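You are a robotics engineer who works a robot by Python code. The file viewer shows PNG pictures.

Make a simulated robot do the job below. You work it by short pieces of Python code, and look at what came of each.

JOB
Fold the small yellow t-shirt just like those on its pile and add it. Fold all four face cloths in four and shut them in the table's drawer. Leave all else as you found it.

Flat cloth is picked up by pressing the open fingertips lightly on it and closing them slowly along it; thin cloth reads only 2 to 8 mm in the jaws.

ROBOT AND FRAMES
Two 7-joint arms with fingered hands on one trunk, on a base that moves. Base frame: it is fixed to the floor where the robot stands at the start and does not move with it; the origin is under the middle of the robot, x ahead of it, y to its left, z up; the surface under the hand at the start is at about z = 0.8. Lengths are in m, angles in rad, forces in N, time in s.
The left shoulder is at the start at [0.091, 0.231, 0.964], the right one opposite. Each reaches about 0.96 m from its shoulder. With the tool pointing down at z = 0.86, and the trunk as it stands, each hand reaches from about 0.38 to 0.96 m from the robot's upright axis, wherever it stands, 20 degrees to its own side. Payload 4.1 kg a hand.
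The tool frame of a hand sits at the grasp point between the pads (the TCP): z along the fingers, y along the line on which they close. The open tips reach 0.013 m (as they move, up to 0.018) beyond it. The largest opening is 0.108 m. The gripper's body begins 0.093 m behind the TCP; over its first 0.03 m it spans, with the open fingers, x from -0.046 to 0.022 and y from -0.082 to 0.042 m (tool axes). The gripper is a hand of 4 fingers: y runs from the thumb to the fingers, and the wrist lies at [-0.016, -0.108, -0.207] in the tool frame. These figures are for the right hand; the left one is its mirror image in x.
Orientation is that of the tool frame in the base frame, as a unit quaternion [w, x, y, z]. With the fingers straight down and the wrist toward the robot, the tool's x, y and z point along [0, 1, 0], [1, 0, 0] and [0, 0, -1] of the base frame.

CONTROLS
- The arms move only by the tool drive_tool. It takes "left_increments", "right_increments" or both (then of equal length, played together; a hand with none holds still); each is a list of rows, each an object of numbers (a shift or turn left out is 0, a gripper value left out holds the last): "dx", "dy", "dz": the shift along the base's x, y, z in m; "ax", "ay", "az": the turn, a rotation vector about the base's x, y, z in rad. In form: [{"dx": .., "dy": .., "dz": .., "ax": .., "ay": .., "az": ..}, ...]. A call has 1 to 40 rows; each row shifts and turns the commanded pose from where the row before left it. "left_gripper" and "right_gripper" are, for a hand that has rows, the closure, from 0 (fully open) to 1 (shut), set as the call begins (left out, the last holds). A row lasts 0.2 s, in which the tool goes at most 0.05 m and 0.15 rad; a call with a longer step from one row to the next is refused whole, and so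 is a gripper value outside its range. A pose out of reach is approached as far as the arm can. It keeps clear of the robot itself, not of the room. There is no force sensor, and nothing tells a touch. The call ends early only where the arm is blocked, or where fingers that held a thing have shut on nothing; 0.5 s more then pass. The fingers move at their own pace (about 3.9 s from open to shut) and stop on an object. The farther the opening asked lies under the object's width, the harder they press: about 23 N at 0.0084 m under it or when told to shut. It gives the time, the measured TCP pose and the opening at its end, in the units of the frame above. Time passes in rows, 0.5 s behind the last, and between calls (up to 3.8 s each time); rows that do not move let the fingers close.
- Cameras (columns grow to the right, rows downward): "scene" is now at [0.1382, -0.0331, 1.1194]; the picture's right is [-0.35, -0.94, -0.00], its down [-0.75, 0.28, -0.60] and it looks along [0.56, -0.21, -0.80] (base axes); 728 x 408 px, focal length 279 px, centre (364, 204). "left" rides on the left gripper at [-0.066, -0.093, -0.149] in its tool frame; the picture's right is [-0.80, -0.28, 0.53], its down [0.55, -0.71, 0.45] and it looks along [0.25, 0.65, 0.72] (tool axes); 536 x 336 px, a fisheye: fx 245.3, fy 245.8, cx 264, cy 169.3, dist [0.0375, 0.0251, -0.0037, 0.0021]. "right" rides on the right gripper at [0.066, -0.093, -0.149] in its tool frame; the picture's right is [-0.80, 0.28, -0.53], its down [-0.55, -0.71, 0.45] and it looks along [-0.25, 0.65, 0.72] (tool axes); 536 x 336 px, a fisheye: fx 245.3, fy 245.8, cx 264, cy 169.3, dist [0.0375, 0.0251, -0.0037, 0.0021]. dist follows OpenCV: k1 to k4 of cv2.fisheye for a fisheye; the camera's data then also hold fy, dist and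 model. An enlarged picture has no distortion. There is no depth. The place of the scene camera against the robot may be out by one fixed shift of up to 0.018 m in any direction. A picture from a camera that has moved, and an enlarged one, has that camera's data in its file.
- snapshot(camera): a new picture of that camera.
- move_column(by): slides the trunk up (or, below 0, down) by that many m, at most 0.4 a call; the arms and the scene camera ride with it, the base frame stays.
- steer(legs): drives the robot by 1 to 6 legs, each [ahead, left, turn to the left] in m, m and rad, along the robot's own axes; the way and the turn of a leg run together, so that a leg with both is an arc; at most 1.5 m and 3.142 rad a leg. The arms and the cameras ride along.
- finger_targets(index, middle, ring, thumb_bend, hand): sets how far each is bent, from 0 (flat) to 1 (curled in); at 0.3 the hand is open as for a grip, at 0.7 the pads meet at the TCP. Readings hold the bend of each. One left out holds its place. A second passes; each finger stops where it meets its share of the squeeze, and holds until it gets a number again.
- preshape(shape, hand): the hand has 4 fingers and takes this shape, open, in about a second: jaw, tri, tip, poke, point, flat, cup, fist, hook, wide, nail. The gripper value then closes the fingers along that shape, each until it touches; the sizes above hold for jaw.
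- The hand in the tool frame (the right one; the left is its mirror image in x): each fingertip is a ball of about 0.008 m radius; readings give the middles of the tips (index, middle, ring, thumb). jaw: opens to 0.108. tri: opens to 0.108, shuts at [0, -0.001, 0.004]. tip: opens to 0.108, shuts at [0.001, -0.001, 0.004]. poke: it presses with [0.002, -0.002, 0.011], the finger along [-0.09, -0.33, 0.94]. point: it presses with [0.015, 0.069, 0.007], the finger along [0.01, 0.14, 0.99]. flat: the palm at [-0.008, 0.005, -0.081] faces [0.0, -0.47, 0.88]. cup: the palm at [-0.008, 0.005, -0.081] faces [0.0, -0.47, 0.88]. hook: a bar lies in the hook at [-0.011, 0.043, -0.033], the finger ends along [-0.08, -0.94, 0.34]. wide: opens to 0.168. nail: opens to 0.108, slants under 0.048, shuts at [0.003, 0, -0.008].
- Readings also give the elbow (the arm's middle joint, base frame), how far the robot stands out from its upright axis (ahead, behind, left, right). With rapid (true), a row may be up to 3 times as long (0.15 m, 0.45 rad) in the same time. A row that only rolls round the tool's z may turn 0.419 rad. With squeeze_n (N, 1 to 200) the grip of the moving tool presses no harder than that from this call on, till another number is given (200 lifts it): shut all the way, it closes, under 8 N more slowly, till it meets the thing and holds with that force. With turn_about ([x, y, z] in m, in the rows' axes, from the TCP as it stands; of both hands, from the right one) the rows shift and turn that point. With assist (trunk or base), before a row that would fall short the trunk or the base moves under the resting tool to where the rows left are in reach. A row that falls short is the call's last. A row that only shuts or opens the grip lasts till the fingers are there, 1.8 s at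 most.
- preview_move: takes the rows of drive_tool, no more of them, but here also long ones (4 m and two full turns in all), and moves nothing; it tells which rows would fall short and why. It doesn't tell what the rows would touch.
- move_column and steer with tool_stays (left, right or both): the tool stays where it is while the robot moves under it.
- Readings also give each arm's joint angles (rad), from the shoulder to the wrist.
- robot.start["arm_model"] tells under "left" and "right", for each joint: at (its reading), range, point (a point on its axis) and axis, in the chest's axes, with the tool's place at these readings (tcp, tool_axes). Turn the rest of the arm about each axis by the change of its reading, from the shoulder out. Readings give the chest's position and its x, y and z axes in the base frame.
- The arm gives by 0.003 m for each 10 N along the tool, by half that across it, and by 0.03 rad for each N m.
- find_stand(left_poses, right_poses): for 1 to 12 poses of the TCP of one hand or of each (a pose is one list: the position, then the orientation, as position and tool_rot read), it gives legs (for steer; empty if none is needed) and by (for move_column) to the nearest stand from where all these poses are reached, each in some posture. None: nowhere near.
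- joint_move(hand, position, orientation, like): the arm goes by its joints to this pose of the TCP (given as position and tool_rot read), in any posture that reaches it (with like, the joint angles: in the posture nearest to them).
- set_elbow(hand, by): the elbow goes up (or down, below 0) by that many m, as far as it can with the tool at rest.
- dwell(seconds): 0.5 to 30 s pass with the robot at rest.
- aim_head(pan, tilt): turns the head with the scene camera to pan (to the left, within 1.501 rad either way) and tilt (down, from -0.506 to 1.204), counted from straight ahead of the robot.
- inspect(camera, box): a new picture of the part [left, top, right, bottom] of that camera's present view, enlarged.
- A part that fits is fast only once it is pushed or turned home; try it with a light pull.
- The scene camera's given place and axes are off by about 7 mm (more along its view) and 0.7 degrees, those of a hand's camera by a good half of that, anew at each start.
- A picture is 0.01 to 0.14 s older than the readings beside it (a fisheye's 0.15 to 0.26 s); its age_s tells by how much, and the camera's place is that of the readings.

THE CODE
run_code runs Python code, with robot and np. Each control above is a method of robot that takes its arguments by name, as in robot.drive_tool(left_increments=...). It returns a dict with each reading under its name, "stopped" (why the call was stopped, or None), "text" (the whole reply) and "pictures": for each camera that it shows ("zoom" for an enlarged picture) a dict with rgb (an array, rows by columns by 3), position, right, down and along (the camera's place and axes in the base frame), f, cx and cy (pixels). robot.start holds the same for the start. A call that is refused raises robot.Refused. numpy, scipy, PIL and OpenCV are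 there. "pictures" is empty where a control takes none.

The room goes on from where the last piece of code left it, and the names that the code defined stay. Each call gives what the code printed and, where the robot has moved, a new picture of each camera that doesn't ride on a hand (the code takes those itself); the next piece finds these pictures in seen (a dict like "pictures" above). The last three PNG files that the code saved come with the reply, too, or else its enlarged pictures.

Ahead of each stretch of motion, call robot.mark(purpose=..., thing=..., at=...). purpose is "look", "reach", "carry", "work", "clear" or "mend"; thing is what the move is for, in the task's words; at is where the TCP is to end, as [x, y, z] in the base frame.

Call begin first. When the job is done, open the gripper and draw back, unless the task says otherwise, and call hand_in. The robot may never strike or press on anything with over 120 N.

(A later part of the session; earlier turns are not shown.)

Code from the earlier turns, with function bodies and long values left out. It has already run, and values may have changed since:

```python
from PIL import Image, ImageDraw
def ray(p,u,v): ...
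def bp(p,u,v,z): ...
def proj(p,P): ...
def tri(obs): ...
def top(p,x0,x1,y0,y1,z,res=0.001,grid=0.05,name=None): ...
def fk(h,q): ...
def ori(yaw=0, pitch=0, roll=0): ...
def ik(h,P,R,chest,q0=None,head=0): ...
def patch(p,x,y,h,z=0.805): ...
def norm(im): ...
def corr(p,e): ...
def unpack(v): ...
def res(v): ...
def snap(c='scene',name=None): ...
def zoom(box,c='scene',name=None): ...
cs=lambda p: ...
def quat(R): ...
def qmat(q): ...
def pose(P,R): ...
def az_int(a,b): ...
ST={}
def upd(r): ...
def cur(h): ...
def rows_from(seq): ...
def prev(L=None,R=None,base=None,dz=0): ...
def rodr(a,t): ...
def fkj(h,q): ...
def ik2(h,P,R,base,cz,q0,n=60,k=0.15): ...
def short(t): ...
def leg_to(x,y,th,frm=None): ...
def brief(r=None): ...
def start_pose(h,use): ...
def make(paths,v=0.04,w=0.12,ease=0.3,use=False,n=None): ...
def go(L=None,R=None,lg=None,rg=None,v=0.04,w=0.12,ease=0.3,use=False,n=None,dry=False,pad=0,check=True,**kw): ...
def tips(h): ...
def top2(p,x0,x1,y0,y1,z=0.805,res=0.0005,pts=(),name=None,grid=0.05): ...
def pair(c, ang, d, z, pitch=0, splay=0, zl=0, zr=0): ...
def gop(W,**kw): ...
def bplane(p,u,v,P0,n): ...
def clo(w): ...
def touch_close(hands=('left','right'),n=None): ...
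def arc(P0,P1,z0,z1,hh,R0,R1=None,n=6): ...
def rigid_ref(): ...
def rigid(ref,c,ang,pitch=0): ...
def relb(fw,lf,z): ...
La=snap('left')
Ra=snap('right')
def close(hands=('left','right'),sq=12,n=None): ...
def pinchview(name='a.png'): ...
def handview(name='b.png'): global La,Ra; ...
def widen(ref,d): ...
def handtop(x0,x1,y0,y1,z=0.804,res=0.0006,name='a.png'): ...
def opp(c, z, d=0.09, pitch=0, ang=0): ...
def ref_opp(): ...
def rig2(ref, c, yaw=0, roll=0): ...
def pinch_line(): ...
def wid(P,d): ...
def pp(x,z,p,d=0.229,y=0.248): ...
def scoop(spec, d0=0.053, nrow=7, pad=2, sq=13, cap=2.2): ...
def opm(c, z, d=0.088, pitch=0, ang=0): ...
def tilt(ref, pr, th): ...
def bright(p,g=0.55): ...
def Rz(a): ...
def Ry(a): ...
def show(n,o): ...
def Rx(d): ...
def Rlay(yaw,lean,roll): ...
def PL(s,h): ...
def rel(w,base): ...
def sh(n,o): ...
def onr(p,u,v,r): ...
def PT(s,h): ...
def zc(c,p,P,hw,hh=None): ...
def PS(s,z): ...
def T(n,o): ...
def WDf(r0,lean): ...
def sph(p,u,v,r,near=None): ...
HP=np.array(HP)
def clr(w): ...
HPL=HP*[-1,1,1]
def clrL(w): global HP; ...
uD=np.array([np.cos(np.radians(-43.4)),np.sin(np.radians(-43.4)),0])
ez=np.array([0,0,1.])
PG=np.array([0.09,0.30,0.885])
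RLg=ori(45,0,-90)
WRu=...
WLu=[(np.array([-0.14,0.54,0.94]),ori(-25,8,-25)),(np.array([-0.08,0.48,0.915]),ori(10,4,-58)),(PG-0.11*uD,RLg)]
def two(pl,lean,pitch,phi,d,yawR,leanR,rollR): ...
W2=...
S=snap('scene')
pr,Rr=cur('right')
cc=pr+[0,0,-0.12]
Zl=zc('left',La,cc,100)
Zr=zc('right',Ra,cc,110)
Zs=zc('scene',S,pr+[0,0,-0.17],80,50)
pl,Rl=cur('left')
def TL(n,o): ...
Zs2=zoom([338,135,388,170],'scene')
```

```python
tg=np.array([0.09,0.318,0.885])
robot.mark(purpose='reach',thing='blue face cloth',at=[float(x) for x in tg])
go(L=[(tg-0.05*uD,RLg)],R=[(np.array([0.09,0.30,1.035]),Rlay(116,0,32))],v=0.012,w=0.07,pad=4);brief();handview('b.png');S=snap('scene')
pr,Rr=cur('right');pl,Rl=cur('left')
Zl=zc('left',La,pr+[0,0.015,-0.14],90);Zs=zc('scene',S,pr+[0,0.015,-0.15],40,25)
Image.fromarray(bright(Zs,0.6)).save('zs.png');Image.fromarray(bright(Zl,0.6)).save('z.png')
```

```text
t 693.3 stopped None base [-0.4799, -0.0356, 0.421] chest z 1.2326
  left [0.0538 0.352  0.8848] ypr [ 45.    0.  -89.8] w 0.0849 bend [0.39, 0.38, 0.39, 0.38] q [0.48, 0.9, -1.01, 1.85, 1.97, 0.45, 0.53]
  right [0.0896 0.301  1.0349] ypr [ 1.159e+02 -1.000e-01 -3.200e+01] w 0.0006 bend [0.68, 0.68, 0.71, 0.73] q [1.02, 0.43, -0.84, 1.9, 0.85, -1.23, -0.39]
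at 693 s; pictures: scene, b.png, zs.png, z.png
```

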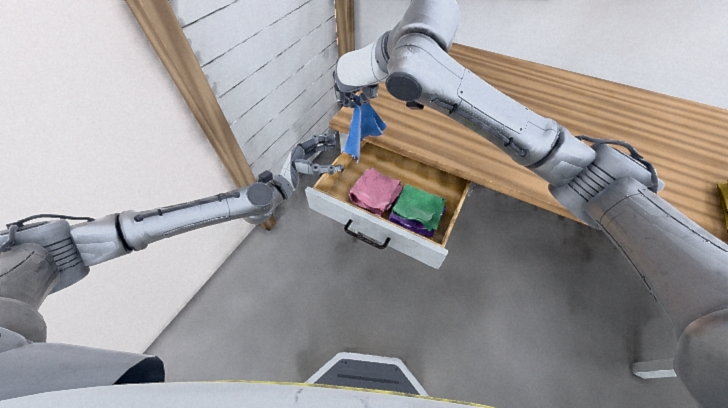

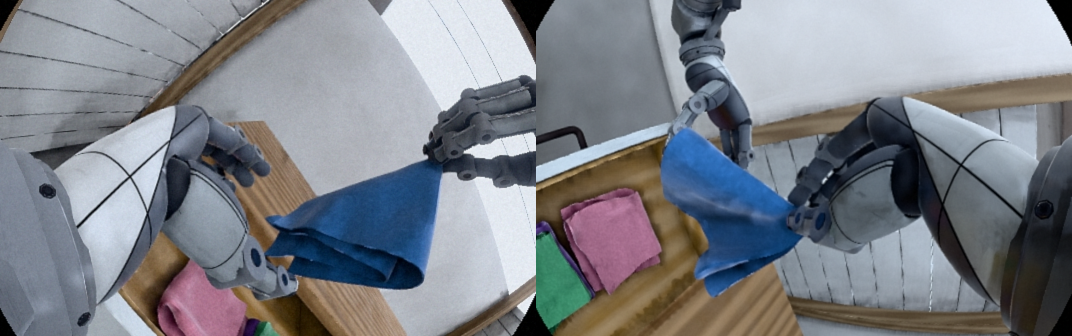

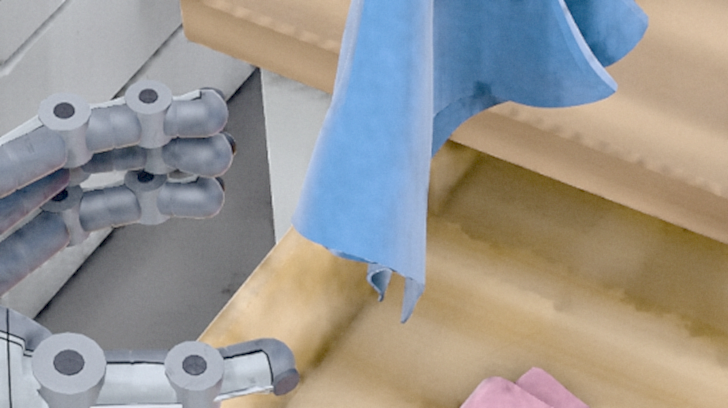

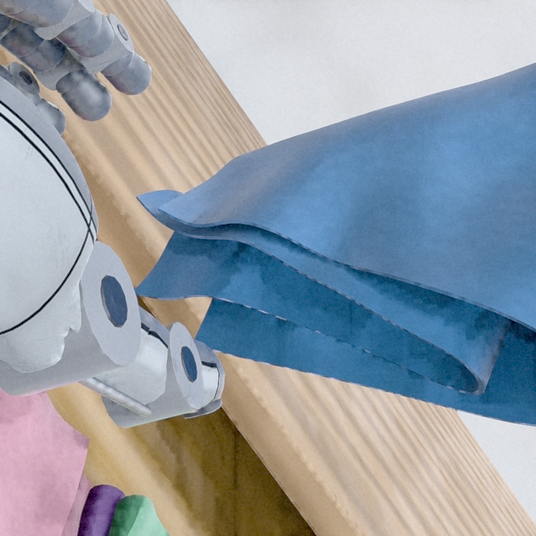

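```python
XB=TL('B',[(Zl,135,293),(Zs,381,301)]);XA=TL('A',[(Zl,195,338),(Zs,402,322)])
for n,u,v,r in[('C',137,197,0.181),('D',158,209,0.165)]:
    o,m=sph(Zl,u,v,r);print(n,m,[(Rl.T@(pr+x-pl)).round(3) for x in o])
print((Rl.T@(pr-pl)).round(3))
```

```text
B [0.0926 0.314  0.8437] tool [0.041 0.001 0.054] r 0.192 [array([-1.3,  3.9]), array([-0.7, -4.4])]
A [0.0753 0.2951 0.8604] tool [ 0.024 -0.025  0.056] r 0.175 [array([-1.9,  6.1]), array([-0.8, -6.4])]
C 0.164 [array([-0.029, -0.04 , -0.07 ]), array([0.025, 0.035, 0.051])]
D 0.159 [array([-0.018, -0.025, -0.036]), array([0.01 , 0.016, 0.033])]
[-0.15  -0.011  0.061]
at 693 s; pictures: none, as the robot has not moved
```

```python
pg=pl+Rl@np.array([-0.004,-0.003,0.047])
robot.mark(purpose='reach',thing='blue face cloth',at=[float(x) for x in pg])
go(L=[(pg,RLg)],lg=clo(0.1),v=0.009,pad=1)
La=snap('left');Z0=zc('left',La,pg,90)
close(['left'],sq=15,n=1)
if ST['left_grip_width']>0.012: close(['left'],sq=15,n=1)
brief();handview('b.png');S=snap('scene');pl,Rl=cur('left')
Zl=zc('left',La,pl+[0,0,0.02],110);Zs=zc('scene',S,pl+[0,0,0.03],55,35)
Image.fromarray(bright(Zs,0.6)).save('zs.png');Image.fromarray(np.hstack([bright(Z0,0.6),bright(Zl,0.6)])).save('z.png')
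```

```text
t 699.7 stopped None base [-0.4799, -0.0356, 0.421] chest z 1.2326
  left [0.0845 0.3166 0.8889] ypr [ 45.    0.  -89.8] w 0.0 bend [0.71, 0.7, 0.71, 0.67] q [0.56, 0.83, -1.05, 1.82, 2.11, 0.48, 0.4]
  right [0.0896 0.301  1.0349] ypr [ 1.159e+02 -1.000e-01 -3.200e+01] w 0.0006 bend [0.68, 0.68, 0.71, 0.73] q [1.02, 0.43, -0.84, 1.9, 0.85, -1.23, -0.39]
at 703 s; pictures: scene, b.png, zs.png, z.png
```

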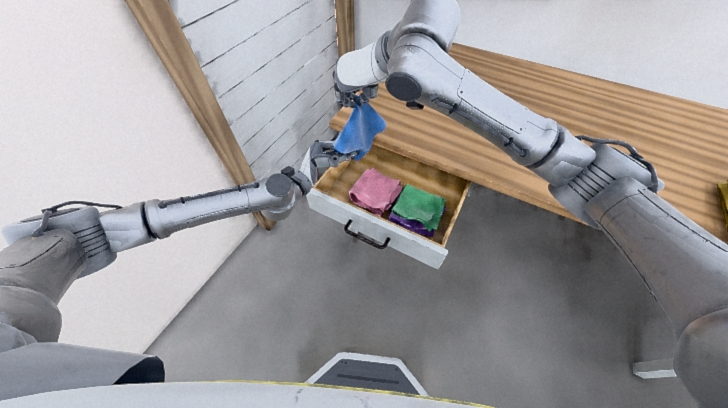

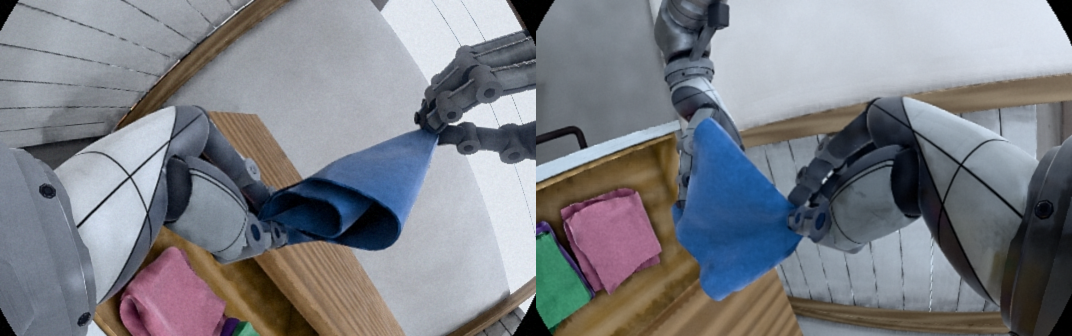

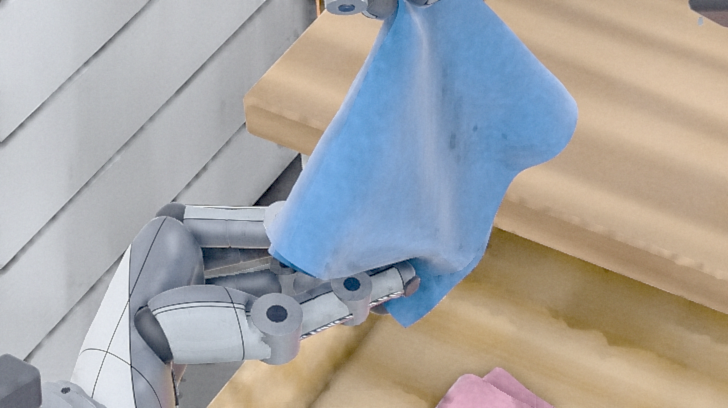

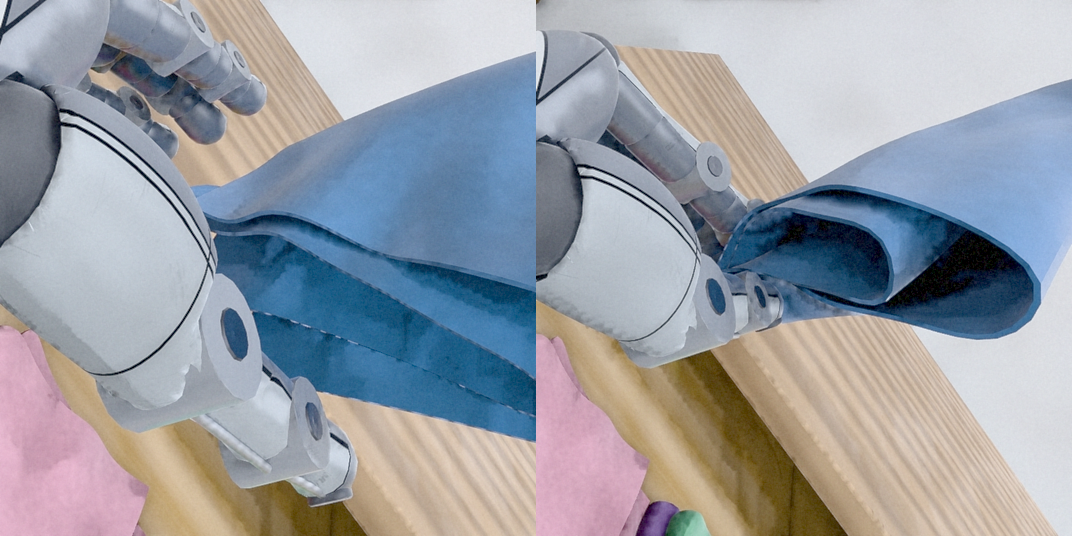

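```python
Zs=zc('scene',S,pl+[0,0,-0.01],24,14);Zr=zc('right',Ra,pl+[0,0,-0.01],45);Zl=zc('left',La,pl+[0,0,0.0],45)
Image.fromarray(bright(Zs,0.55)).save('zs.png');Image.fromarray(np.hstack([bright(Zl,0.45),bright(Zr,0.5)])).save('z.png')
for P in tips('left'): print(proj(Zs,P).round(),proj(Zr,P).round(),proj(Zl,P).round())
```

```text
[380. 121.] [353. 272.] [339. 219.]
[393. 189.] [304. 286.] [230. 279.]
[372. 278.] [253. 262.] [112. 352.]
[405. 221.] [267. 253.] [318. 356.]
at 704 s; pictures: zs.png, z.png
```

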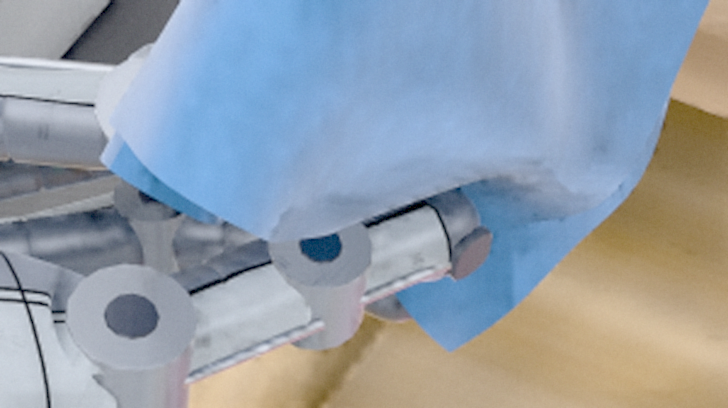

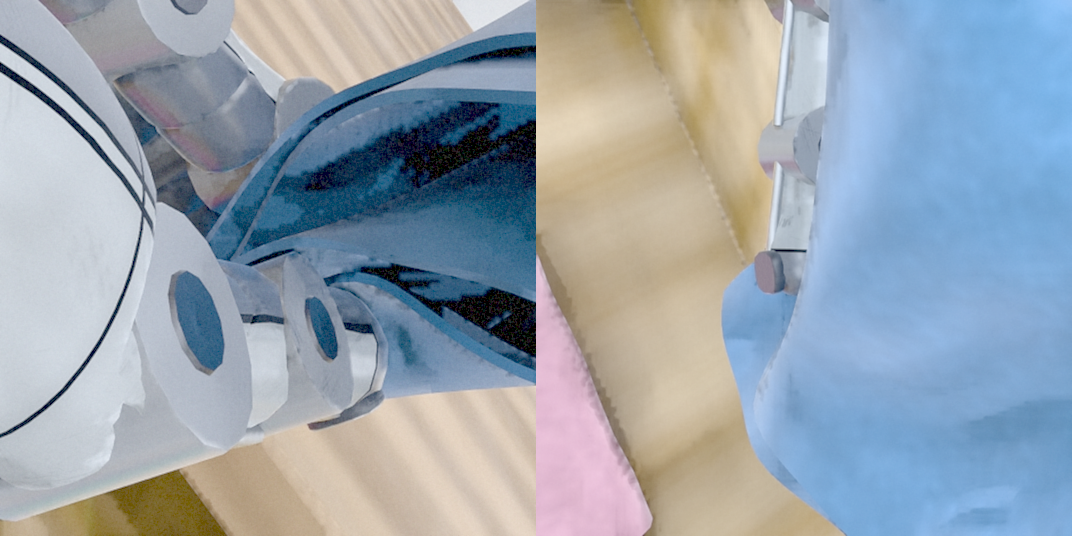

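```python
uE=np.array([np.cos(np.radians(-46)),np.sin(np.radians(-46)),0])
def two(pl,yawL,pitch,lean,phi,d,yawR,leanR,rollR):
    pl=np.array(pl,float);f=np.radians(phi)
    return (pl,ori(yawL,pitch,-lean)),(pl+d*(np.cos(f)*uE+np.sin(f)*ez),Rlay(yawR,-leanR,rollR))
print(np.linalg.norm(pr-pl))
W2=[two([0.083,0.318,0.875],52,8,70,76,0.145,140,8,30),two([0.082,0.32,0.845],52,16,45,60,0.143,156,20,26),two([0.082,0.323,0.795],42,12,24,50,0.140,152,26,22),
    two([0.081,0.325,0.745],32,4,12,42,0.136,146,26,20),two([0.08,0.325,0.736],30,2,6,22,0.138,128,18,18),two([0.08,0.325,0.734],30,2,4,3,0.141,104,10,15)]
for a,b in W2:
    A=a[0]+HPL@a[1].T;B=b[0]+HP@b[1].T
    print(b[0].round(3),clrL(a),clr(b),np.linalg.norm(A[:,None]-B[None],axis=2).min().round(3))
go(L=[w[0] for w in W2],R=[w[1] for w in W2],v=0.02,dry=True)
```

```text
0.14691960386551542
[0.107 0.293 1.016] [0.152 0.086 0.091 1.   ] [0.232 0.244 0.253 0.332] 0.111
[0.132 0.269 0.969] [0.144 0.072 0.07  1.   ] [0.179 0.212 0.226 0.269] 0.106
[0.145 0.258 0.902] [0.125 0.038 0.042 1.   ] [0.114 0.165 0.174 0.188] 0.088
[0.151 0.252 0.836] [0.107 0.008 0.009 1.   ] [0.054 0.129 0.13  0.123] 0.066
[0.169 0.233 0.788] [0.103 0.008 0.011 1.   ] [0.026 0.121 0.134 0.056] 0.07
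[0.178 0.224 0.741] [0.102 0.009 0.012 1.   ] [0.024 0.1   0.123 0.018] 0.074
24 rows: left hand would fall short: row 9, 10, 11, 12, 13, 14, 15, 16, 17 (row 9: joint 5 at its end (1 is at the shoulder); short by 0.009 m and 0.122 rad; another posture of the arm reaches the last pose; with assist the robot looks for
at 704 s; pictures: scene
```

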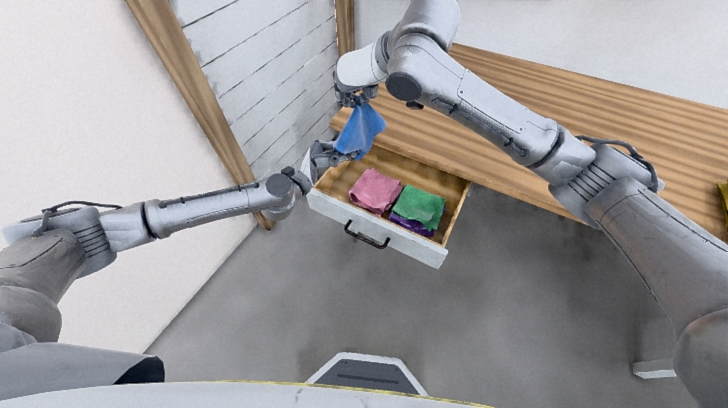

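```python
def mk(ys,ps):
    return [two([0.083,0.318,0.875],ys[0],ps[0],70,76,0.145,140,8,30),two([0.082,0.32,0.845],ys[1],ps[1],45,60,0.143,156,20,26),two([0.082,0.323,0.795],ys[2],ps[2],24,50,0.140,152,26,22),
    two([0.081,0.325,0.745],ys[3],ps[3],12,42,0.136,146,26,20),two([0.08,0.325,0.736],ys[4],ps[4],6,22,0.138,128,18,18),two([0.08,0.325,0.734],ys[5],ps[5],4,3,0.141,104,10,15)]
for ys,ps in[([45,42,36,30,30,30],[2,4,4,2,2,2]),([42,36,30,28,28,28],[0,0,0,0,0,0]),([45,42,38,32,30,30],[0,-4,-4,-2,0,0]),([40,32,26,24,24,24],[4,8,8,4,2,2])]:
    W2=mk(ys,ps);print(ys,ps,[clrL(a)[1:3].tolist() for a,b in W2[3:]])
    go(L=[w[0] for w in W2],R=[w[1] for w in W2],v=0.02,dry=True)
```

```text
[45, 42, 36, 30, 30, 30] [2, 4, 4, 2, 2, 2] [[0.008, 0.009], [0.008, 0.011], [0.009, 0.012]]
24 rows: left hand would fall short: row 9, 10, 11, 12, 13, 14, 15, 17 (row 9: joint 5 at its end (1 is at the shoulder); short by 0.007 m and 0.07 rad; another posture of the arm reaches the last pose; with assist the robot looks for a pl
[42, 36, 30, 28, 28, 28] [0, 0, 0, 0, 0, 0] [[0.01, 0.01], [0.009, 0.012], [0.01, 0.012]]
24 rows: left hand would fall short: row 11, 12, 13, 14, 15, 16, 18 (row 11: joint 3, 5 at its end (1 is at the shoulder); short by 0.007 m and 0.07 rad; another posture of the arm reaches the last pose; with assist the robot looks for a p
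[45, 42, 38, 32, 30, 30] [0, -4, -4, -2, 0, 0] [[0.011, 0.008], [0.009, 0.011], [0.01, 0.012]]
24 rows: left hand would fall short: row 10, 11, 12, 13, 15, 17 (row 10: joint 3, 5 at its end (1 is at the shoulder); short by 0.011 m and 0.122 rad; another posture of the arm reaches the last pose; with assist the robot looks for a plac
[40, 32, 26, 24, 24, 24] [4, 8, 8, 4, 2, 2] [[0.007, 0.012], [0.008, 0.014], [0.008, 0.015]]
24 rows: left hand would fall short: row 12, 13, 14, 15, 16, 18 (row 12: joint 3, 5 at its end (1 is at the shoulder); short by 0.008 m and 0.07 rad; another posture of the arm reaches the last pose; with assist the robot looks for a place
at 704 s; pictures: scene
```

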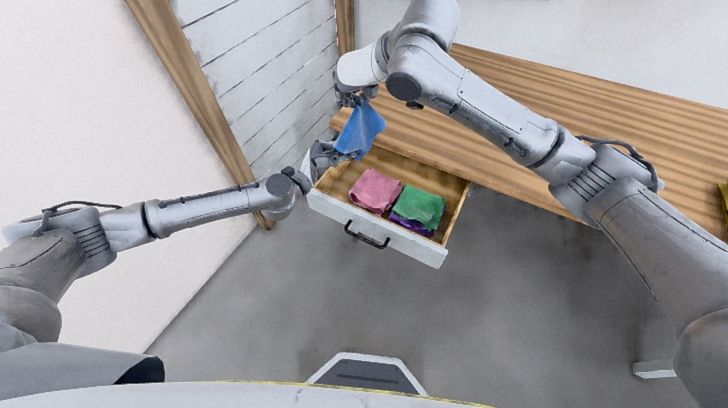

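```python
def test(W2):
    rows,end=make({'left':[w[0] for w in W2],'right':[w[1] for w in W2]},0.02,0.12,0.3,False,None)
    return short(robot.preview_move(left_increments=rows['left'],right_increments=rows['right'])['text'])
print([ (j['range']) for j in robot.start['arm_model']['left']['joints']] if 'joints' in robot.start['arm_model']['left'] else robot.start['arm_model']['left'].keys())
for ys,ps in[([45,45,45,45,45,45],[0,-3,-6,-10,-10,-10]),([45,45,45,42,40,40],[-4,-10,-14,-10,-6,-4]),([35,20,10,10,10,10],[0,0,0,0,0,0]),([30,10,0,0,0,0],[0,-4,-4,-4,-4,-4]),([35,20,10,10,10,10],[-6,-14,-14,-8,-4,-4]),([30,10,0,0,5,5],[8,15,12,2,0,0])]:
    W2=mk(ys,ps);print(ys,ps,[clrL(a)[1:3].tolist() for a,b in W2[3:]],test(W2)[:150])
```

```text
dict_keys(['at', 'range', 'point', 'axis', 'slides', 'tcp', 'tool_axes'])
[45, 45, 45, 45, 45, 45] [0, -3, -6, -10, -10, -10] [[0.02, 0.004], [0.017, 0.005], [0.018, 0.005]] left hand would fall short: row 9, 10, 11, 12, 13, 15, 17 (row 9: joint 3, 5 at its end (1 is at the shoulder); short by 0.009 m and 0.122 rad; anothe
[45, 45, 45, 42, 40, 40] [-4, -10, -14, -10, -6, -4] [[0.019, 0.004], [0.014, 0.006], [0.013, 0.007]] left hand would fall short: row 9, 10, 11, 12, 13, 15, 17, 19 (row 9: joint 3, 5 at its end (1 is at the shoulder); short by 0.003 m and 0.052 rad; an
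[35, 20, 10, 10, 10, 10] [0, 0, 0, 0, 0, 0] [[0.012, 0.021], [0.011, 0.023], [0.011, 0.023]] left hand would fall short: row 17, 19 (row 17: joint 3, 5 at its end (1 is at the shoulder); short by 0.008 m and 0.07 rad; another posture of the ar
[30, 10, 0, 0, 0, 0] [0, -4, -4, -4, -4, -4] [[0.019, 0.028], [0.016, 0.03], [0.016, 0.031]] every row is in reach
[35, 20, 10, 10, 10, 10] [-6, -14, -14, -8, -4, -4] [[0.019, 0.018], [0.013, 0.021], [0.013, 0.023]] left hand would fall short: row 18, 20 (row 18: joint 3, 5 at its end (1 is at the shoulder); short by 0.007 m and 0.07 rad; another posture of the ar
[30, 10, 0, 0, 5, 5] [8, 15, 12, 2, 0, 0] [[0.014, 0.029], [0.012, 0.026], [0.012, 0.027]] every row is in reach
at 704 s; pictures: scene
```

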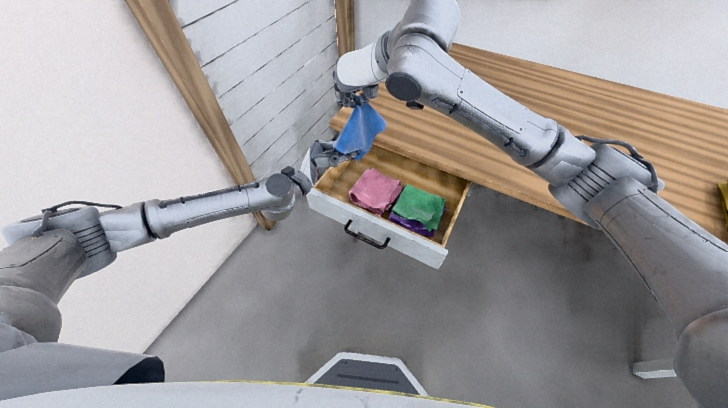

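```python
def mk(ys,ps):
    return [two([0.083,0.318,0.875],ys[0],ps[0],70,74,0.145,140,8,30),two([0.082,0.32,0.845],ys[1],ps[1],44,56,0.143,156,20,26),two([0.082,0.323,0.795],ys[2],ps[2],20,45,0.140,152,26,22),
    two([0.081,0.325,0.745],ys[3],ps[3],8,38,0.136,146,26,20),two([0.08,0.325,0.736],ys[4],ps[4],2,20,0.138,128,18,18),two([0.08,0.325,0.734],ys[5],ps[5],-3,3,0.141,104,10,15)]
W2=mk([32,12,0,0,3,3],[8,15,12,2,0,0]);t=test(W2);print(t)
for a,b in W2:
    A=a[0]+HPL@a[1].T;B=b[0]+HP@b[1].T
    print(b[0].round(3),clrL(a),clr(b),np.linalg.norm(A[:,None]-B[None],axis=2).min().round(3))
if 'every' in t:
    robot.mark(purpose='carry',thing='blue face cloth',at=[float(x) for x in W2[2][0][0]])
    gop(W2[:3],v=0.014,w=0.08,pad=2);brief();handview('b.png');S=snap('scene')
    pr,Rr=cur('right');pl,Rl=cur('left');cc=(pl+pr)/2-[0,0,0.02]
    Zl=zc('left',La,cc,120);Zr=zc('right',Ra,cc,110);Zs=zc('scene',S,cc,60,40)
    Image.fromarray(bright(Zs,0.7)).save('zs.png');Image.fromarray(np.hstack([bright(Zl,0.6),bright(Zr,0.6)])).save('z.png')
```

```text
left hand would fall short: row 18 (row 18: joint 3, 5 at its end (1 is at the shoulder); short by 0.004 m and 0.052 rad; another posture of the arm reaches the last pose; with assist the robot looks for a place from which the row
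[0.111 0.289 1.014] [0.14  0.084 0.087 1.   ] [0.229 0.244 0.254 0.33 ] 0.109
[0.138 0.262 0.964] [0.126 0.074 0.072 1.   ] [0.171 0.21  0.224 0.256] 0.087
[0.151 0.252 0.894] [0.11  0.041 0.042 1.   ] [0.103 0.163 0.171 0.18 ] 0.064
[0.155 0.248 0.829] [0.101 0.015 0.03  1.   ] [0.046 0.13  0.13  0.116] 0.044
[0.17  0.232 0.783] [0.099 0.013 0.03  1.   ] [0.024 0.12  0.135 0.051] 0.052
[0.178 0.224 0.741] [0.099 0.013 0.032 1.   ] [0.024 0.1   0.123 0.018] 0.045
at 704 s; pictures: scene
```

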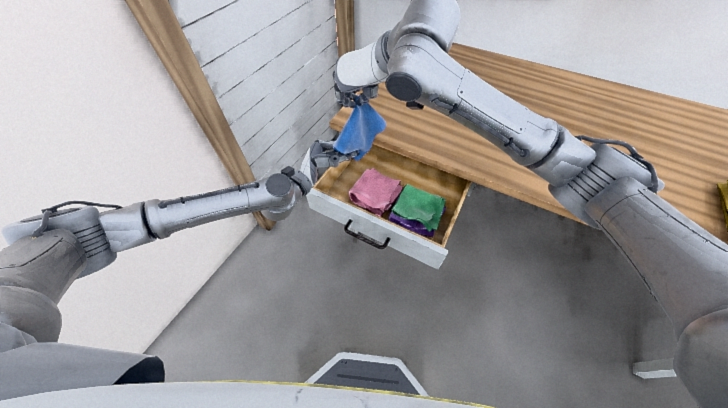

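```python
W2=mk([30,10,-3,-6,-6,-6],[8,15,12,2,0,0]);t=test(W2);print(t)
if 'every' in t:
    robot.mark(purpose='carry',thing='blue face cloth',at=[float(x) for x in W2[2][0][0]])
    gop(W2[:3],v=0.014,w=0.08,pad=2);brief();handview('b.png');S=snap('scene')
    pr,Rr=cur('right');pl,Rl=cur('left');cc=(pl+pr)/2-[0,0,0.02]
    Zl=zc('left',La,cc,120);Zr=zc('right',Ra,cc,110);Zs=zc('scene',S,cc,60,40)
    Image.fromarray(bright(Zs,0.7)).save('zs.png');Image.fromarray(np.hstack([bright(Zl,0.6),bright(Zr,0.6)])).save('z.png')
```

```text
every row is in reach
t 708.6 stopped None base [-0.4799, -0.0356, 0.421] chest z 1.2327
  left [0.0828 0.3229 0.796 ] ypr [ -2.7  12.  -20.3] w 0.0 bend [0.7, 0.71, 0.71, 0.69] q [1.49, 0.74, -2.13, 1.67, 2.6, 0.35, -0.35]
  right [0.1513 0.2508 0.8931] ypr [151.9  25.8 -21.8] w 0.0006 bend [0.68, 0.68, 0.71, 0.73] q [1.02, 0.34, -0.57, 0.92, 1.92, -1.48, -1.79]
at 709 s; pictures: scene, b.png, zs.png, z.png
```

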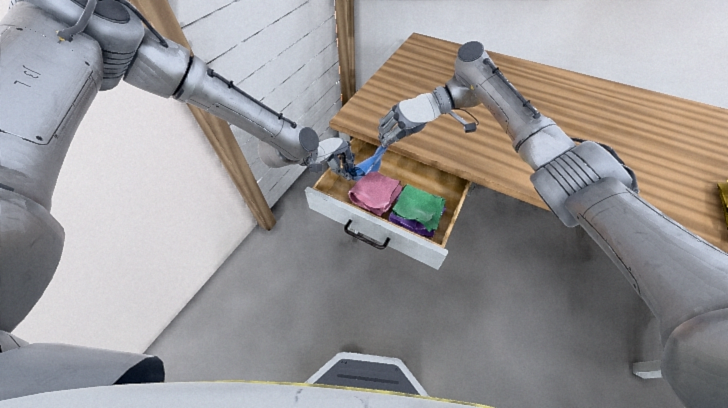

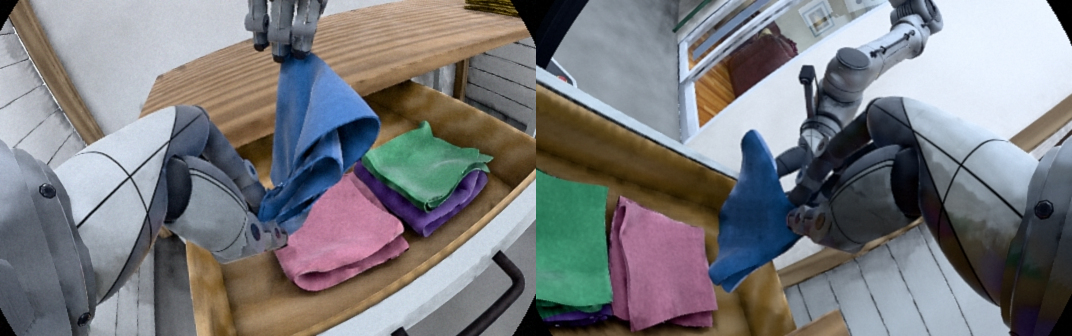

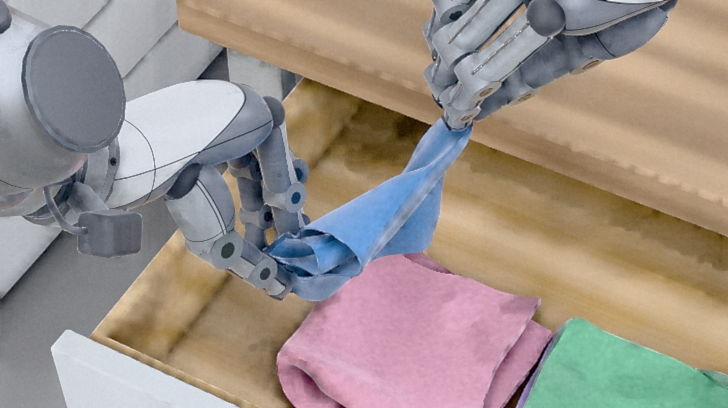

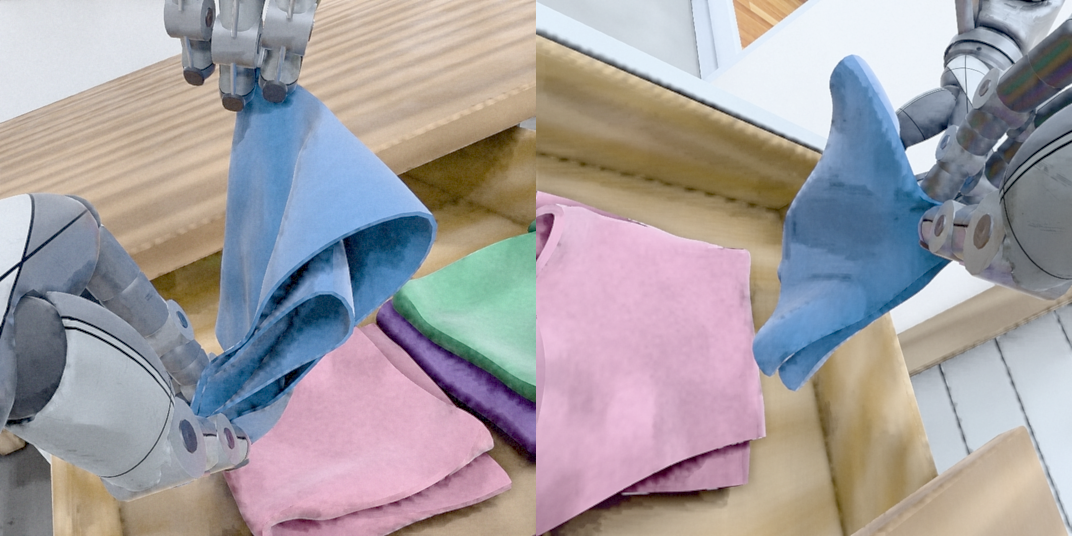

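```python
Xo=T('outer',[(Zl,436,225),(Zr,312,57),(Zs,362,268)])
Xt=T('tubeCD',[(Zr,255,388),(Zs,430,250)])
Xt2=T('tubeAB',[(Zr,228,373),(Zs,430,250)])
Xt3=T('tube l',[(Zr,255,388),(Zl,218,335)])
Xi=T('inner',[(Zl,352,320),(Zs,320,272)])
m=(pl+pr)/2;dd=(pr-pl)/np.linalg.norm(pr-pl);lat=np.cross(ez,dd);lat/=np.linalg.norm(lat);nn=np.cross(dd,lat)
for X in(Xo,Xi,Xt,Xt2,Xt3): print(np.round([(X-pl)@dd,(X-pl)@lat,(X-pl)@nn],3))
```

```text
outer [0.0454 0.2521 0.8706] [array([ 6. , -1.4]), array([-8.2, -0.5]), array([-4.6, -9. ])]
tubeCD [0.1692 0.2777 0.7636] [array([-31.5,  -5.8]), array([ -8.1, -24.1])]
tubeAB [0.1629 0.2722 0.7623] [array([-17.1,  -2.4]), array([ -5.1, -12.5])]
tube l [0.1728 0.3034 0.7583] [array([-0.6, -0.2]), array([-0.5, -0.2])]
inner [0.049  0.2758 0.8458] [array([3.8, 4.9]), array([ 0.7, -3.4])]
[ 0.07  -0.076  0.036]
[ 0.043 -0.057  0.028]
[ 0.043  0.031 -0.088]
[ 0.042  0.023 -0.088]
[ 0.028  0.052 -0.08 ]
at 709 s; pictures: none, as the robot has not moved
```

```python
def dense(Pp):
    return np.vstack([Pp]+[(Pp[i]+Pp[j])[None]/2 for i in range(len(Pp)-2) for j in range(i)])
W3=[((np.array([0.087,0.348,0.777]),ori(-6,12,-12)),(np.array([0.17,0.288,0.868]),Rlay(146,-26,18))),
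    ((np.array([0.084,0.345,0.756]),ori(-8,6,-7)),(np.array([0.175,0.278,0.835]),Rlay(134,-24,14))),
    ((np.array([0.081,0.334,0.742]),ori(-8,2,-3)),(np.array([0.176,0.25,0.79]),Rlay(118,-17,13))),
    ((np.array([0.079,0.325,0.735]),ori(-8,0,0)),(np.array([0.177,0.223,0.742]),Rlay(102,-10,13)))]
for a,b in W3:
    A=a[0]+dense(HPL)@a[1].T;B=b[0]+dense(HP)@b[1].T
    print(np.linalg.norm(a[0]-b[0]).round(3),clrL(a),clr(b),np.linalg.norm(A[:,None]-B[None],axis=2).min().round(3))
print(test(W3))
```

```text
0.137 [0.102 0.032 0.015 1.   ] [0.072 0.162 0.127 0.165] 0.053
0.138 [0.096 0.021 0.016 1.   ] [0.045 0.15  0.109 0.128] 0.045
0.136 [0.096 0.014 0.026 1.   ] [0.024 0.133 0.119 0.095] 0.036
0.142 [0.096 0.012 0.034 1.   ] [0.025 0.102 0.124 0.019] 0.036
left hand would fall short: row 12 (row 12: joint 3, 5 at its end (1 is at the shoulder); short by 0.004 m and 0.035 rad; another posture of the arm reaches the last pose; with assist the robot looks for a place from which the row / right hand would fall short: row 3 (row 3: the arm is stretched; short by 0.009 m and 0.017 rad; another posture of the arm reaches the last pose; with assist the robot looks for a place from which the rows are in reach)
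at 709 s; pictures: scene
```

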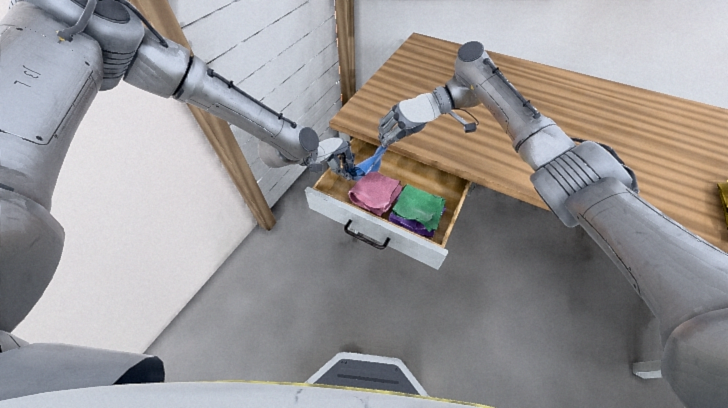

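```python
W3=[((np.array([0.087,0.348,0.777]),ori(-8,12,-13)),(np.array([0.168,0.286,0.868]),Rlay(136,-22,19))),
    ((np.array([0.084,0.345,0.756]),ori(-11,6,-9)),(np.array([0.175,0.278,0.835]),Rlay(126,-21,15))),
    ((np.array([0.081,0.334,0.742]),ori(-12,2,-6)),(np.array([0.176,0.25,0.79]),Rlay(116,-17,13))),
    ((np.array([0.079,0.325,0.735]),ori(-12,0,-4)),(np.array([0.177,0.223,0.742]),Rlay(102,-10,13)))]
t=test(W3);print(t,[clrL(a)[1:3].tolist() for a,b in W3])
if 'every' in t:
    robot.mark(purpose='carry',thing='blue face cloth',at=[float(x) for x in W3[2][1][0]])
    gop(W3[:3],v=0.011,w=0.07,pad=2);brief();handview('b.png');S=snap('scene')
    pr,Rr=cur('right');pl,Rl=cur('left');cc=(pl+pr)/2-[0,0,0.02]
    Zl=zc('left',La,cc,120);Zr=zc('right',Ra,cc,110);Zs=zc('scene',S,cc,60,40)
    Image.fromarray(bright(Zs,0.7)).save('zs.png');Image.fromarray(np.hstack([bright(Zl,0.6),bright(Zr,0.6)])).save('z.png')
```

```text
every row is in reach [[0.033, 0.016], [0.022, 0.018], [0.014, 0.028], [0.012, 0.036]]
t 712.5 stopped None base [-0.4799, -0.0356, 0.421] chest z 1.2328
  left [0.0812 0.3337 0.7413] ypr [-12.2   2.3  -5.8] w 0.0 bend [0.7, 0.71, 0.71, 0.69] q [1.6, 0.47, -2.4, 1.51, 2.75, 0.3, -0.42]
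  right [0.1752 0.2501 0.7907] ypr [115.9  17.5 -13. ] w 0.0006 bend [0.68, 0.67, 0.71, 0.73] q [0.83, 0.41, -0.77, 1.21, 1.59, -0.89, -1.21]
at 713 s; pictures: scene, b.png, zs.png, z.png
```

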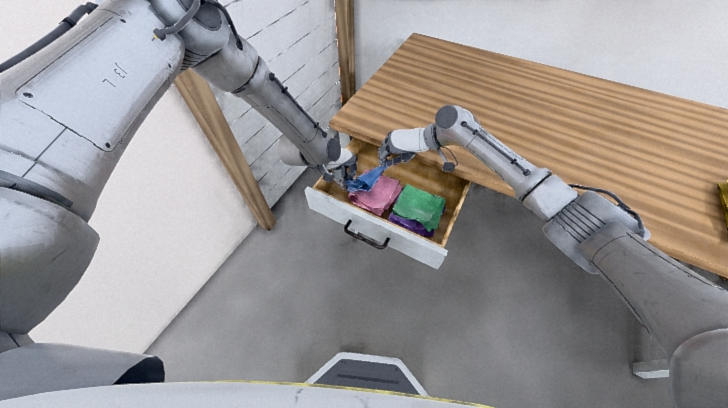

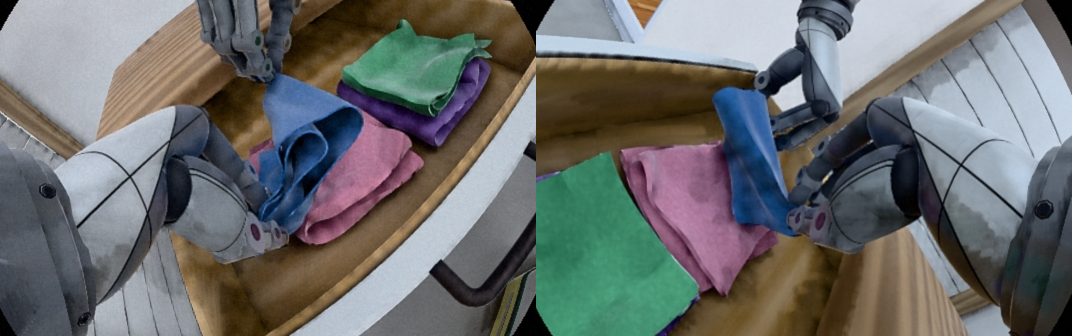

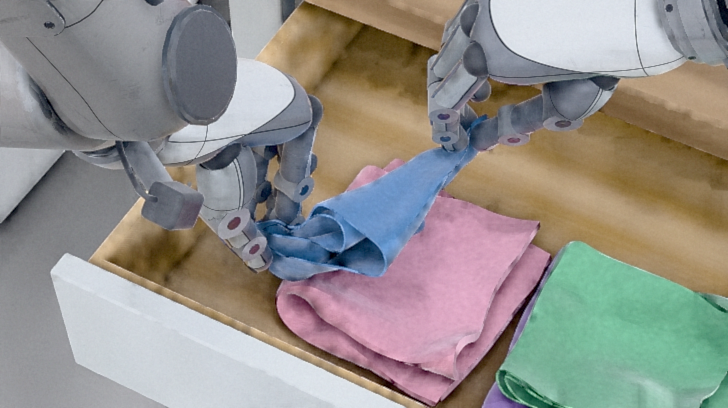

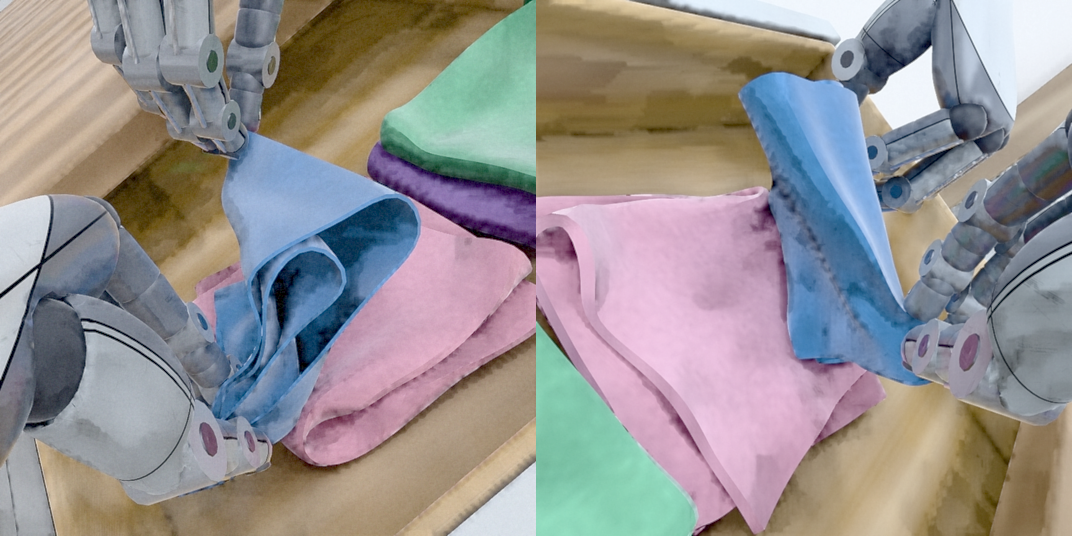

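```python
p0=np.array([0.081,0.334,0.742])
robot.mark(purpose='clear',thing='blue face cloth',at=[0.03,0.40,0.87])
go(L=[(p0+[0.004,0.002,0.002],ori(-12,1,-6))],lg=clo(0.034),n=6)
go(L=[(p0+[0.004,0.012,0.035],ori(-14,3,-8)),(np.array([0.06,0.38,0.83]),ori(-20,6,-12)),(np.array([0.02,0.40,0.87]),ori(-25,8,-15))],v=0.014,w=0.07,use=True,pad=3)
brief();handview('b.png');S=snap('scene');cc=np.array([0.12,0.28,0.73])
Zl=zc('left',La,cc,80);Zr=zc('right',Ra,cc,120);Zs=zc('scene',S,cc,55,35)
Image.fromarray(bright(Zs,0.7)).save('zs.png');Image.fromarray(np.hstack([bright(Zl,0.6),bright(Zr,0.6)])).save('z.png')
```

```text
t 719.6 stopped None base [-0.4799, -0.0356, 0.421] chest z 1.2335
  left [0.019  0.4002 0.8692] ypr [-25.1   8.1 -15.1] w 0.0348 bend [0.58, 0.57, 0.58, 0.57] q [1.4, 1.09, -1.81, 1.72, 2.39, -0.26, -0.61]
  right [0.1756 0.2502 0.7907] ypr [115.9  17.3 -13.1] w 0.0006 bend [0.68, 0.68, 0.71, 0.73] q [0.83, 0.41, -0.77, 1.21, 1.59, -0.89, -1.22]
at 720 s; pictures: scene, b.png, zs.png, z.png
```

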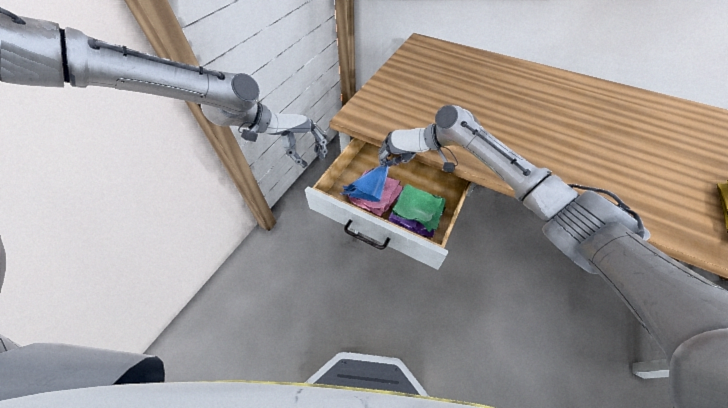

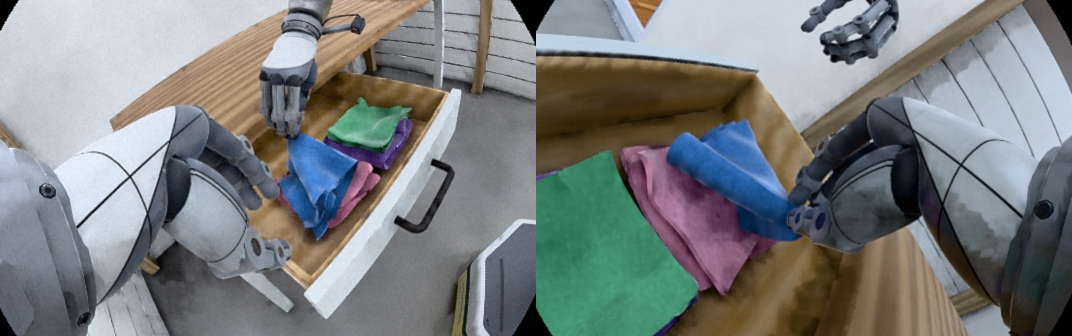

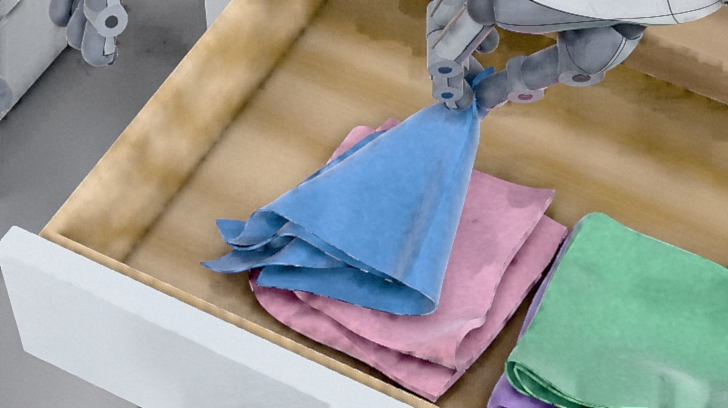

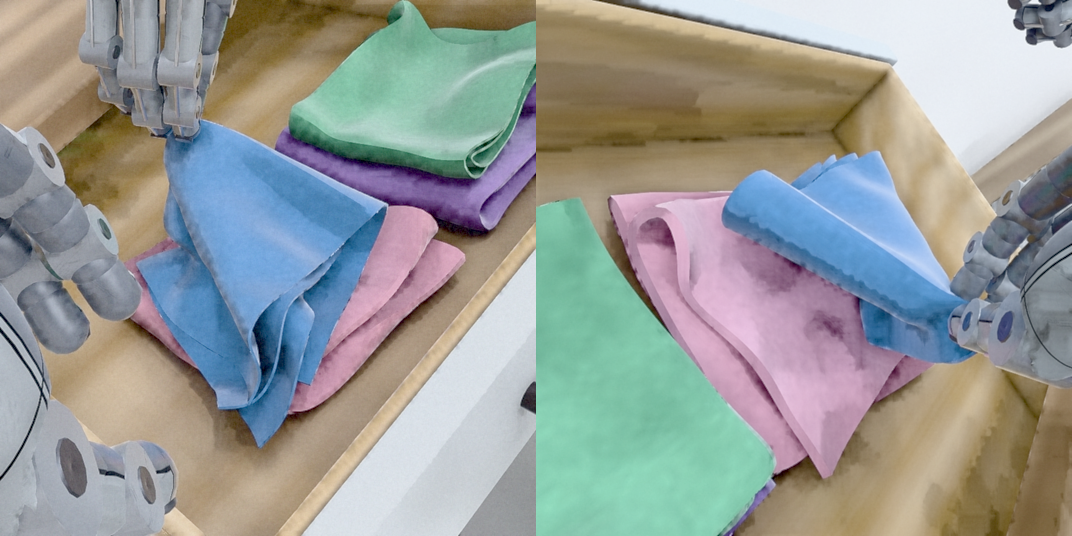

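```python
cD=T('D',[(Zl,218,408),(Zs,216,220)]);cB=T('B',[(Zl,261,447),(Zs,202,264)]);cA=T('A',[(Zl,309,384),(Zs,259,283)])
T('outer',[(Zl,387,205),(Zs,432,313)]);T('tube',[(Zl,135,263),(Zs,378,132)]);T('ridge',[(Zl,250,345),(Zs,265,208)])
Z1=zoom([275,175,345,245],'left');Image.fromarray(bright(Z1,0.6)).save('z.png')
```

```text
D [0.0776 0.3493 0.7225] [array([0.4, 0.5]), array([ 0.3, -0.5])]
B [0.0579 0.3471 0.7067] [array([-0.4, -0.5]), array([-0.3,  0.4])]
A [0.0582 0.3111 0.7138] [array([-0.5, -0.5]), array([-0.3,  0.5])]
outer [0.0774 0.2173 0.7354] [array([5.1, 4.7]), array([ 3., -6.])]
tube [0.1837 0.3088 0.7154] [array([2.7, 2.3]), array([ 1. , -3.6])]
ridge [0.0805 0.3214 0.7423] [array([-4.8, -5.1]), array([-2.8,  5.2])]
at 720 s; pictures: z.png
```

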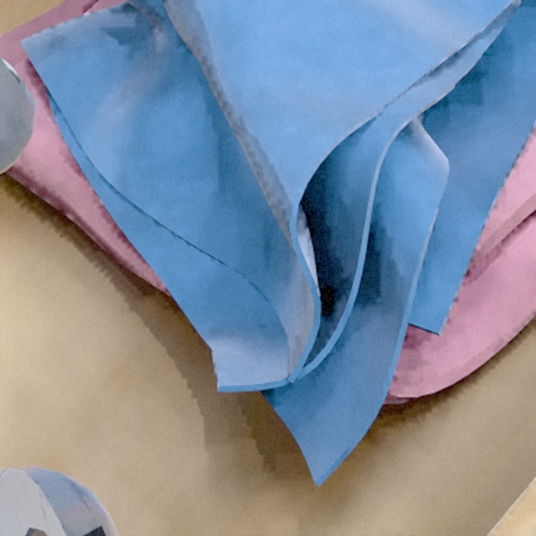

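```python
W=[(np.array([0.178,0.22,0.776]),Rlay(106,-14,13)),(np.array([0.18,0.192,0.76]),Rlay(96,-10,12))]
print([clr(w) for w in W])
robot.mark(purpose='work',thing='blue face cloth',at=[0.18,0.192,0.76])
go(R=W,v=0.009,w=0.05,pad=3)
brief();handview('b.png');S=snap('scene');cc=np.array([0.12,0.27,0.72])
Zl=zc('left',La,cc,65);Zr=zc('right',Ra,cc,120);Zs=zc('scene',S,cc,55,35)
Image.fromarray(bright(Zs,0.7)).save('zs.png');Image.fromarray(np.hstack([bright(Zl,0.6),bright(Zr,0.6)])).save('z.png')
```

```text
[array([0.025, 0.129, 0.138, 0.05 ]), array([0.02 , 0.111, 0.16 , 0.004])]
t 722.5 stopped None base [-0.4799, -0.0356, 0.421] chest z 1.2327
  left [0.019  0.4002 0.8693] ypr [-25.1   8.1 -15.1] w 0.0348 bend [0.58, 0.57, 0.58, 0.57] q [1.4, 1.09, -1.81, 1.72, 2.39, -0.26, -0.61]
  right [0.1804 0.1922 0.7604] ypr [ 96.5   9.8 -12.3] w 0.0006 bend [0.68, 0.68, 0.71, 0.73] q [0.68, 0.51, -0.86, 1.48, 1.04, -0.74, -0.56]
at 723 s; pictures: scene, b.png, zs.png, z.png
```

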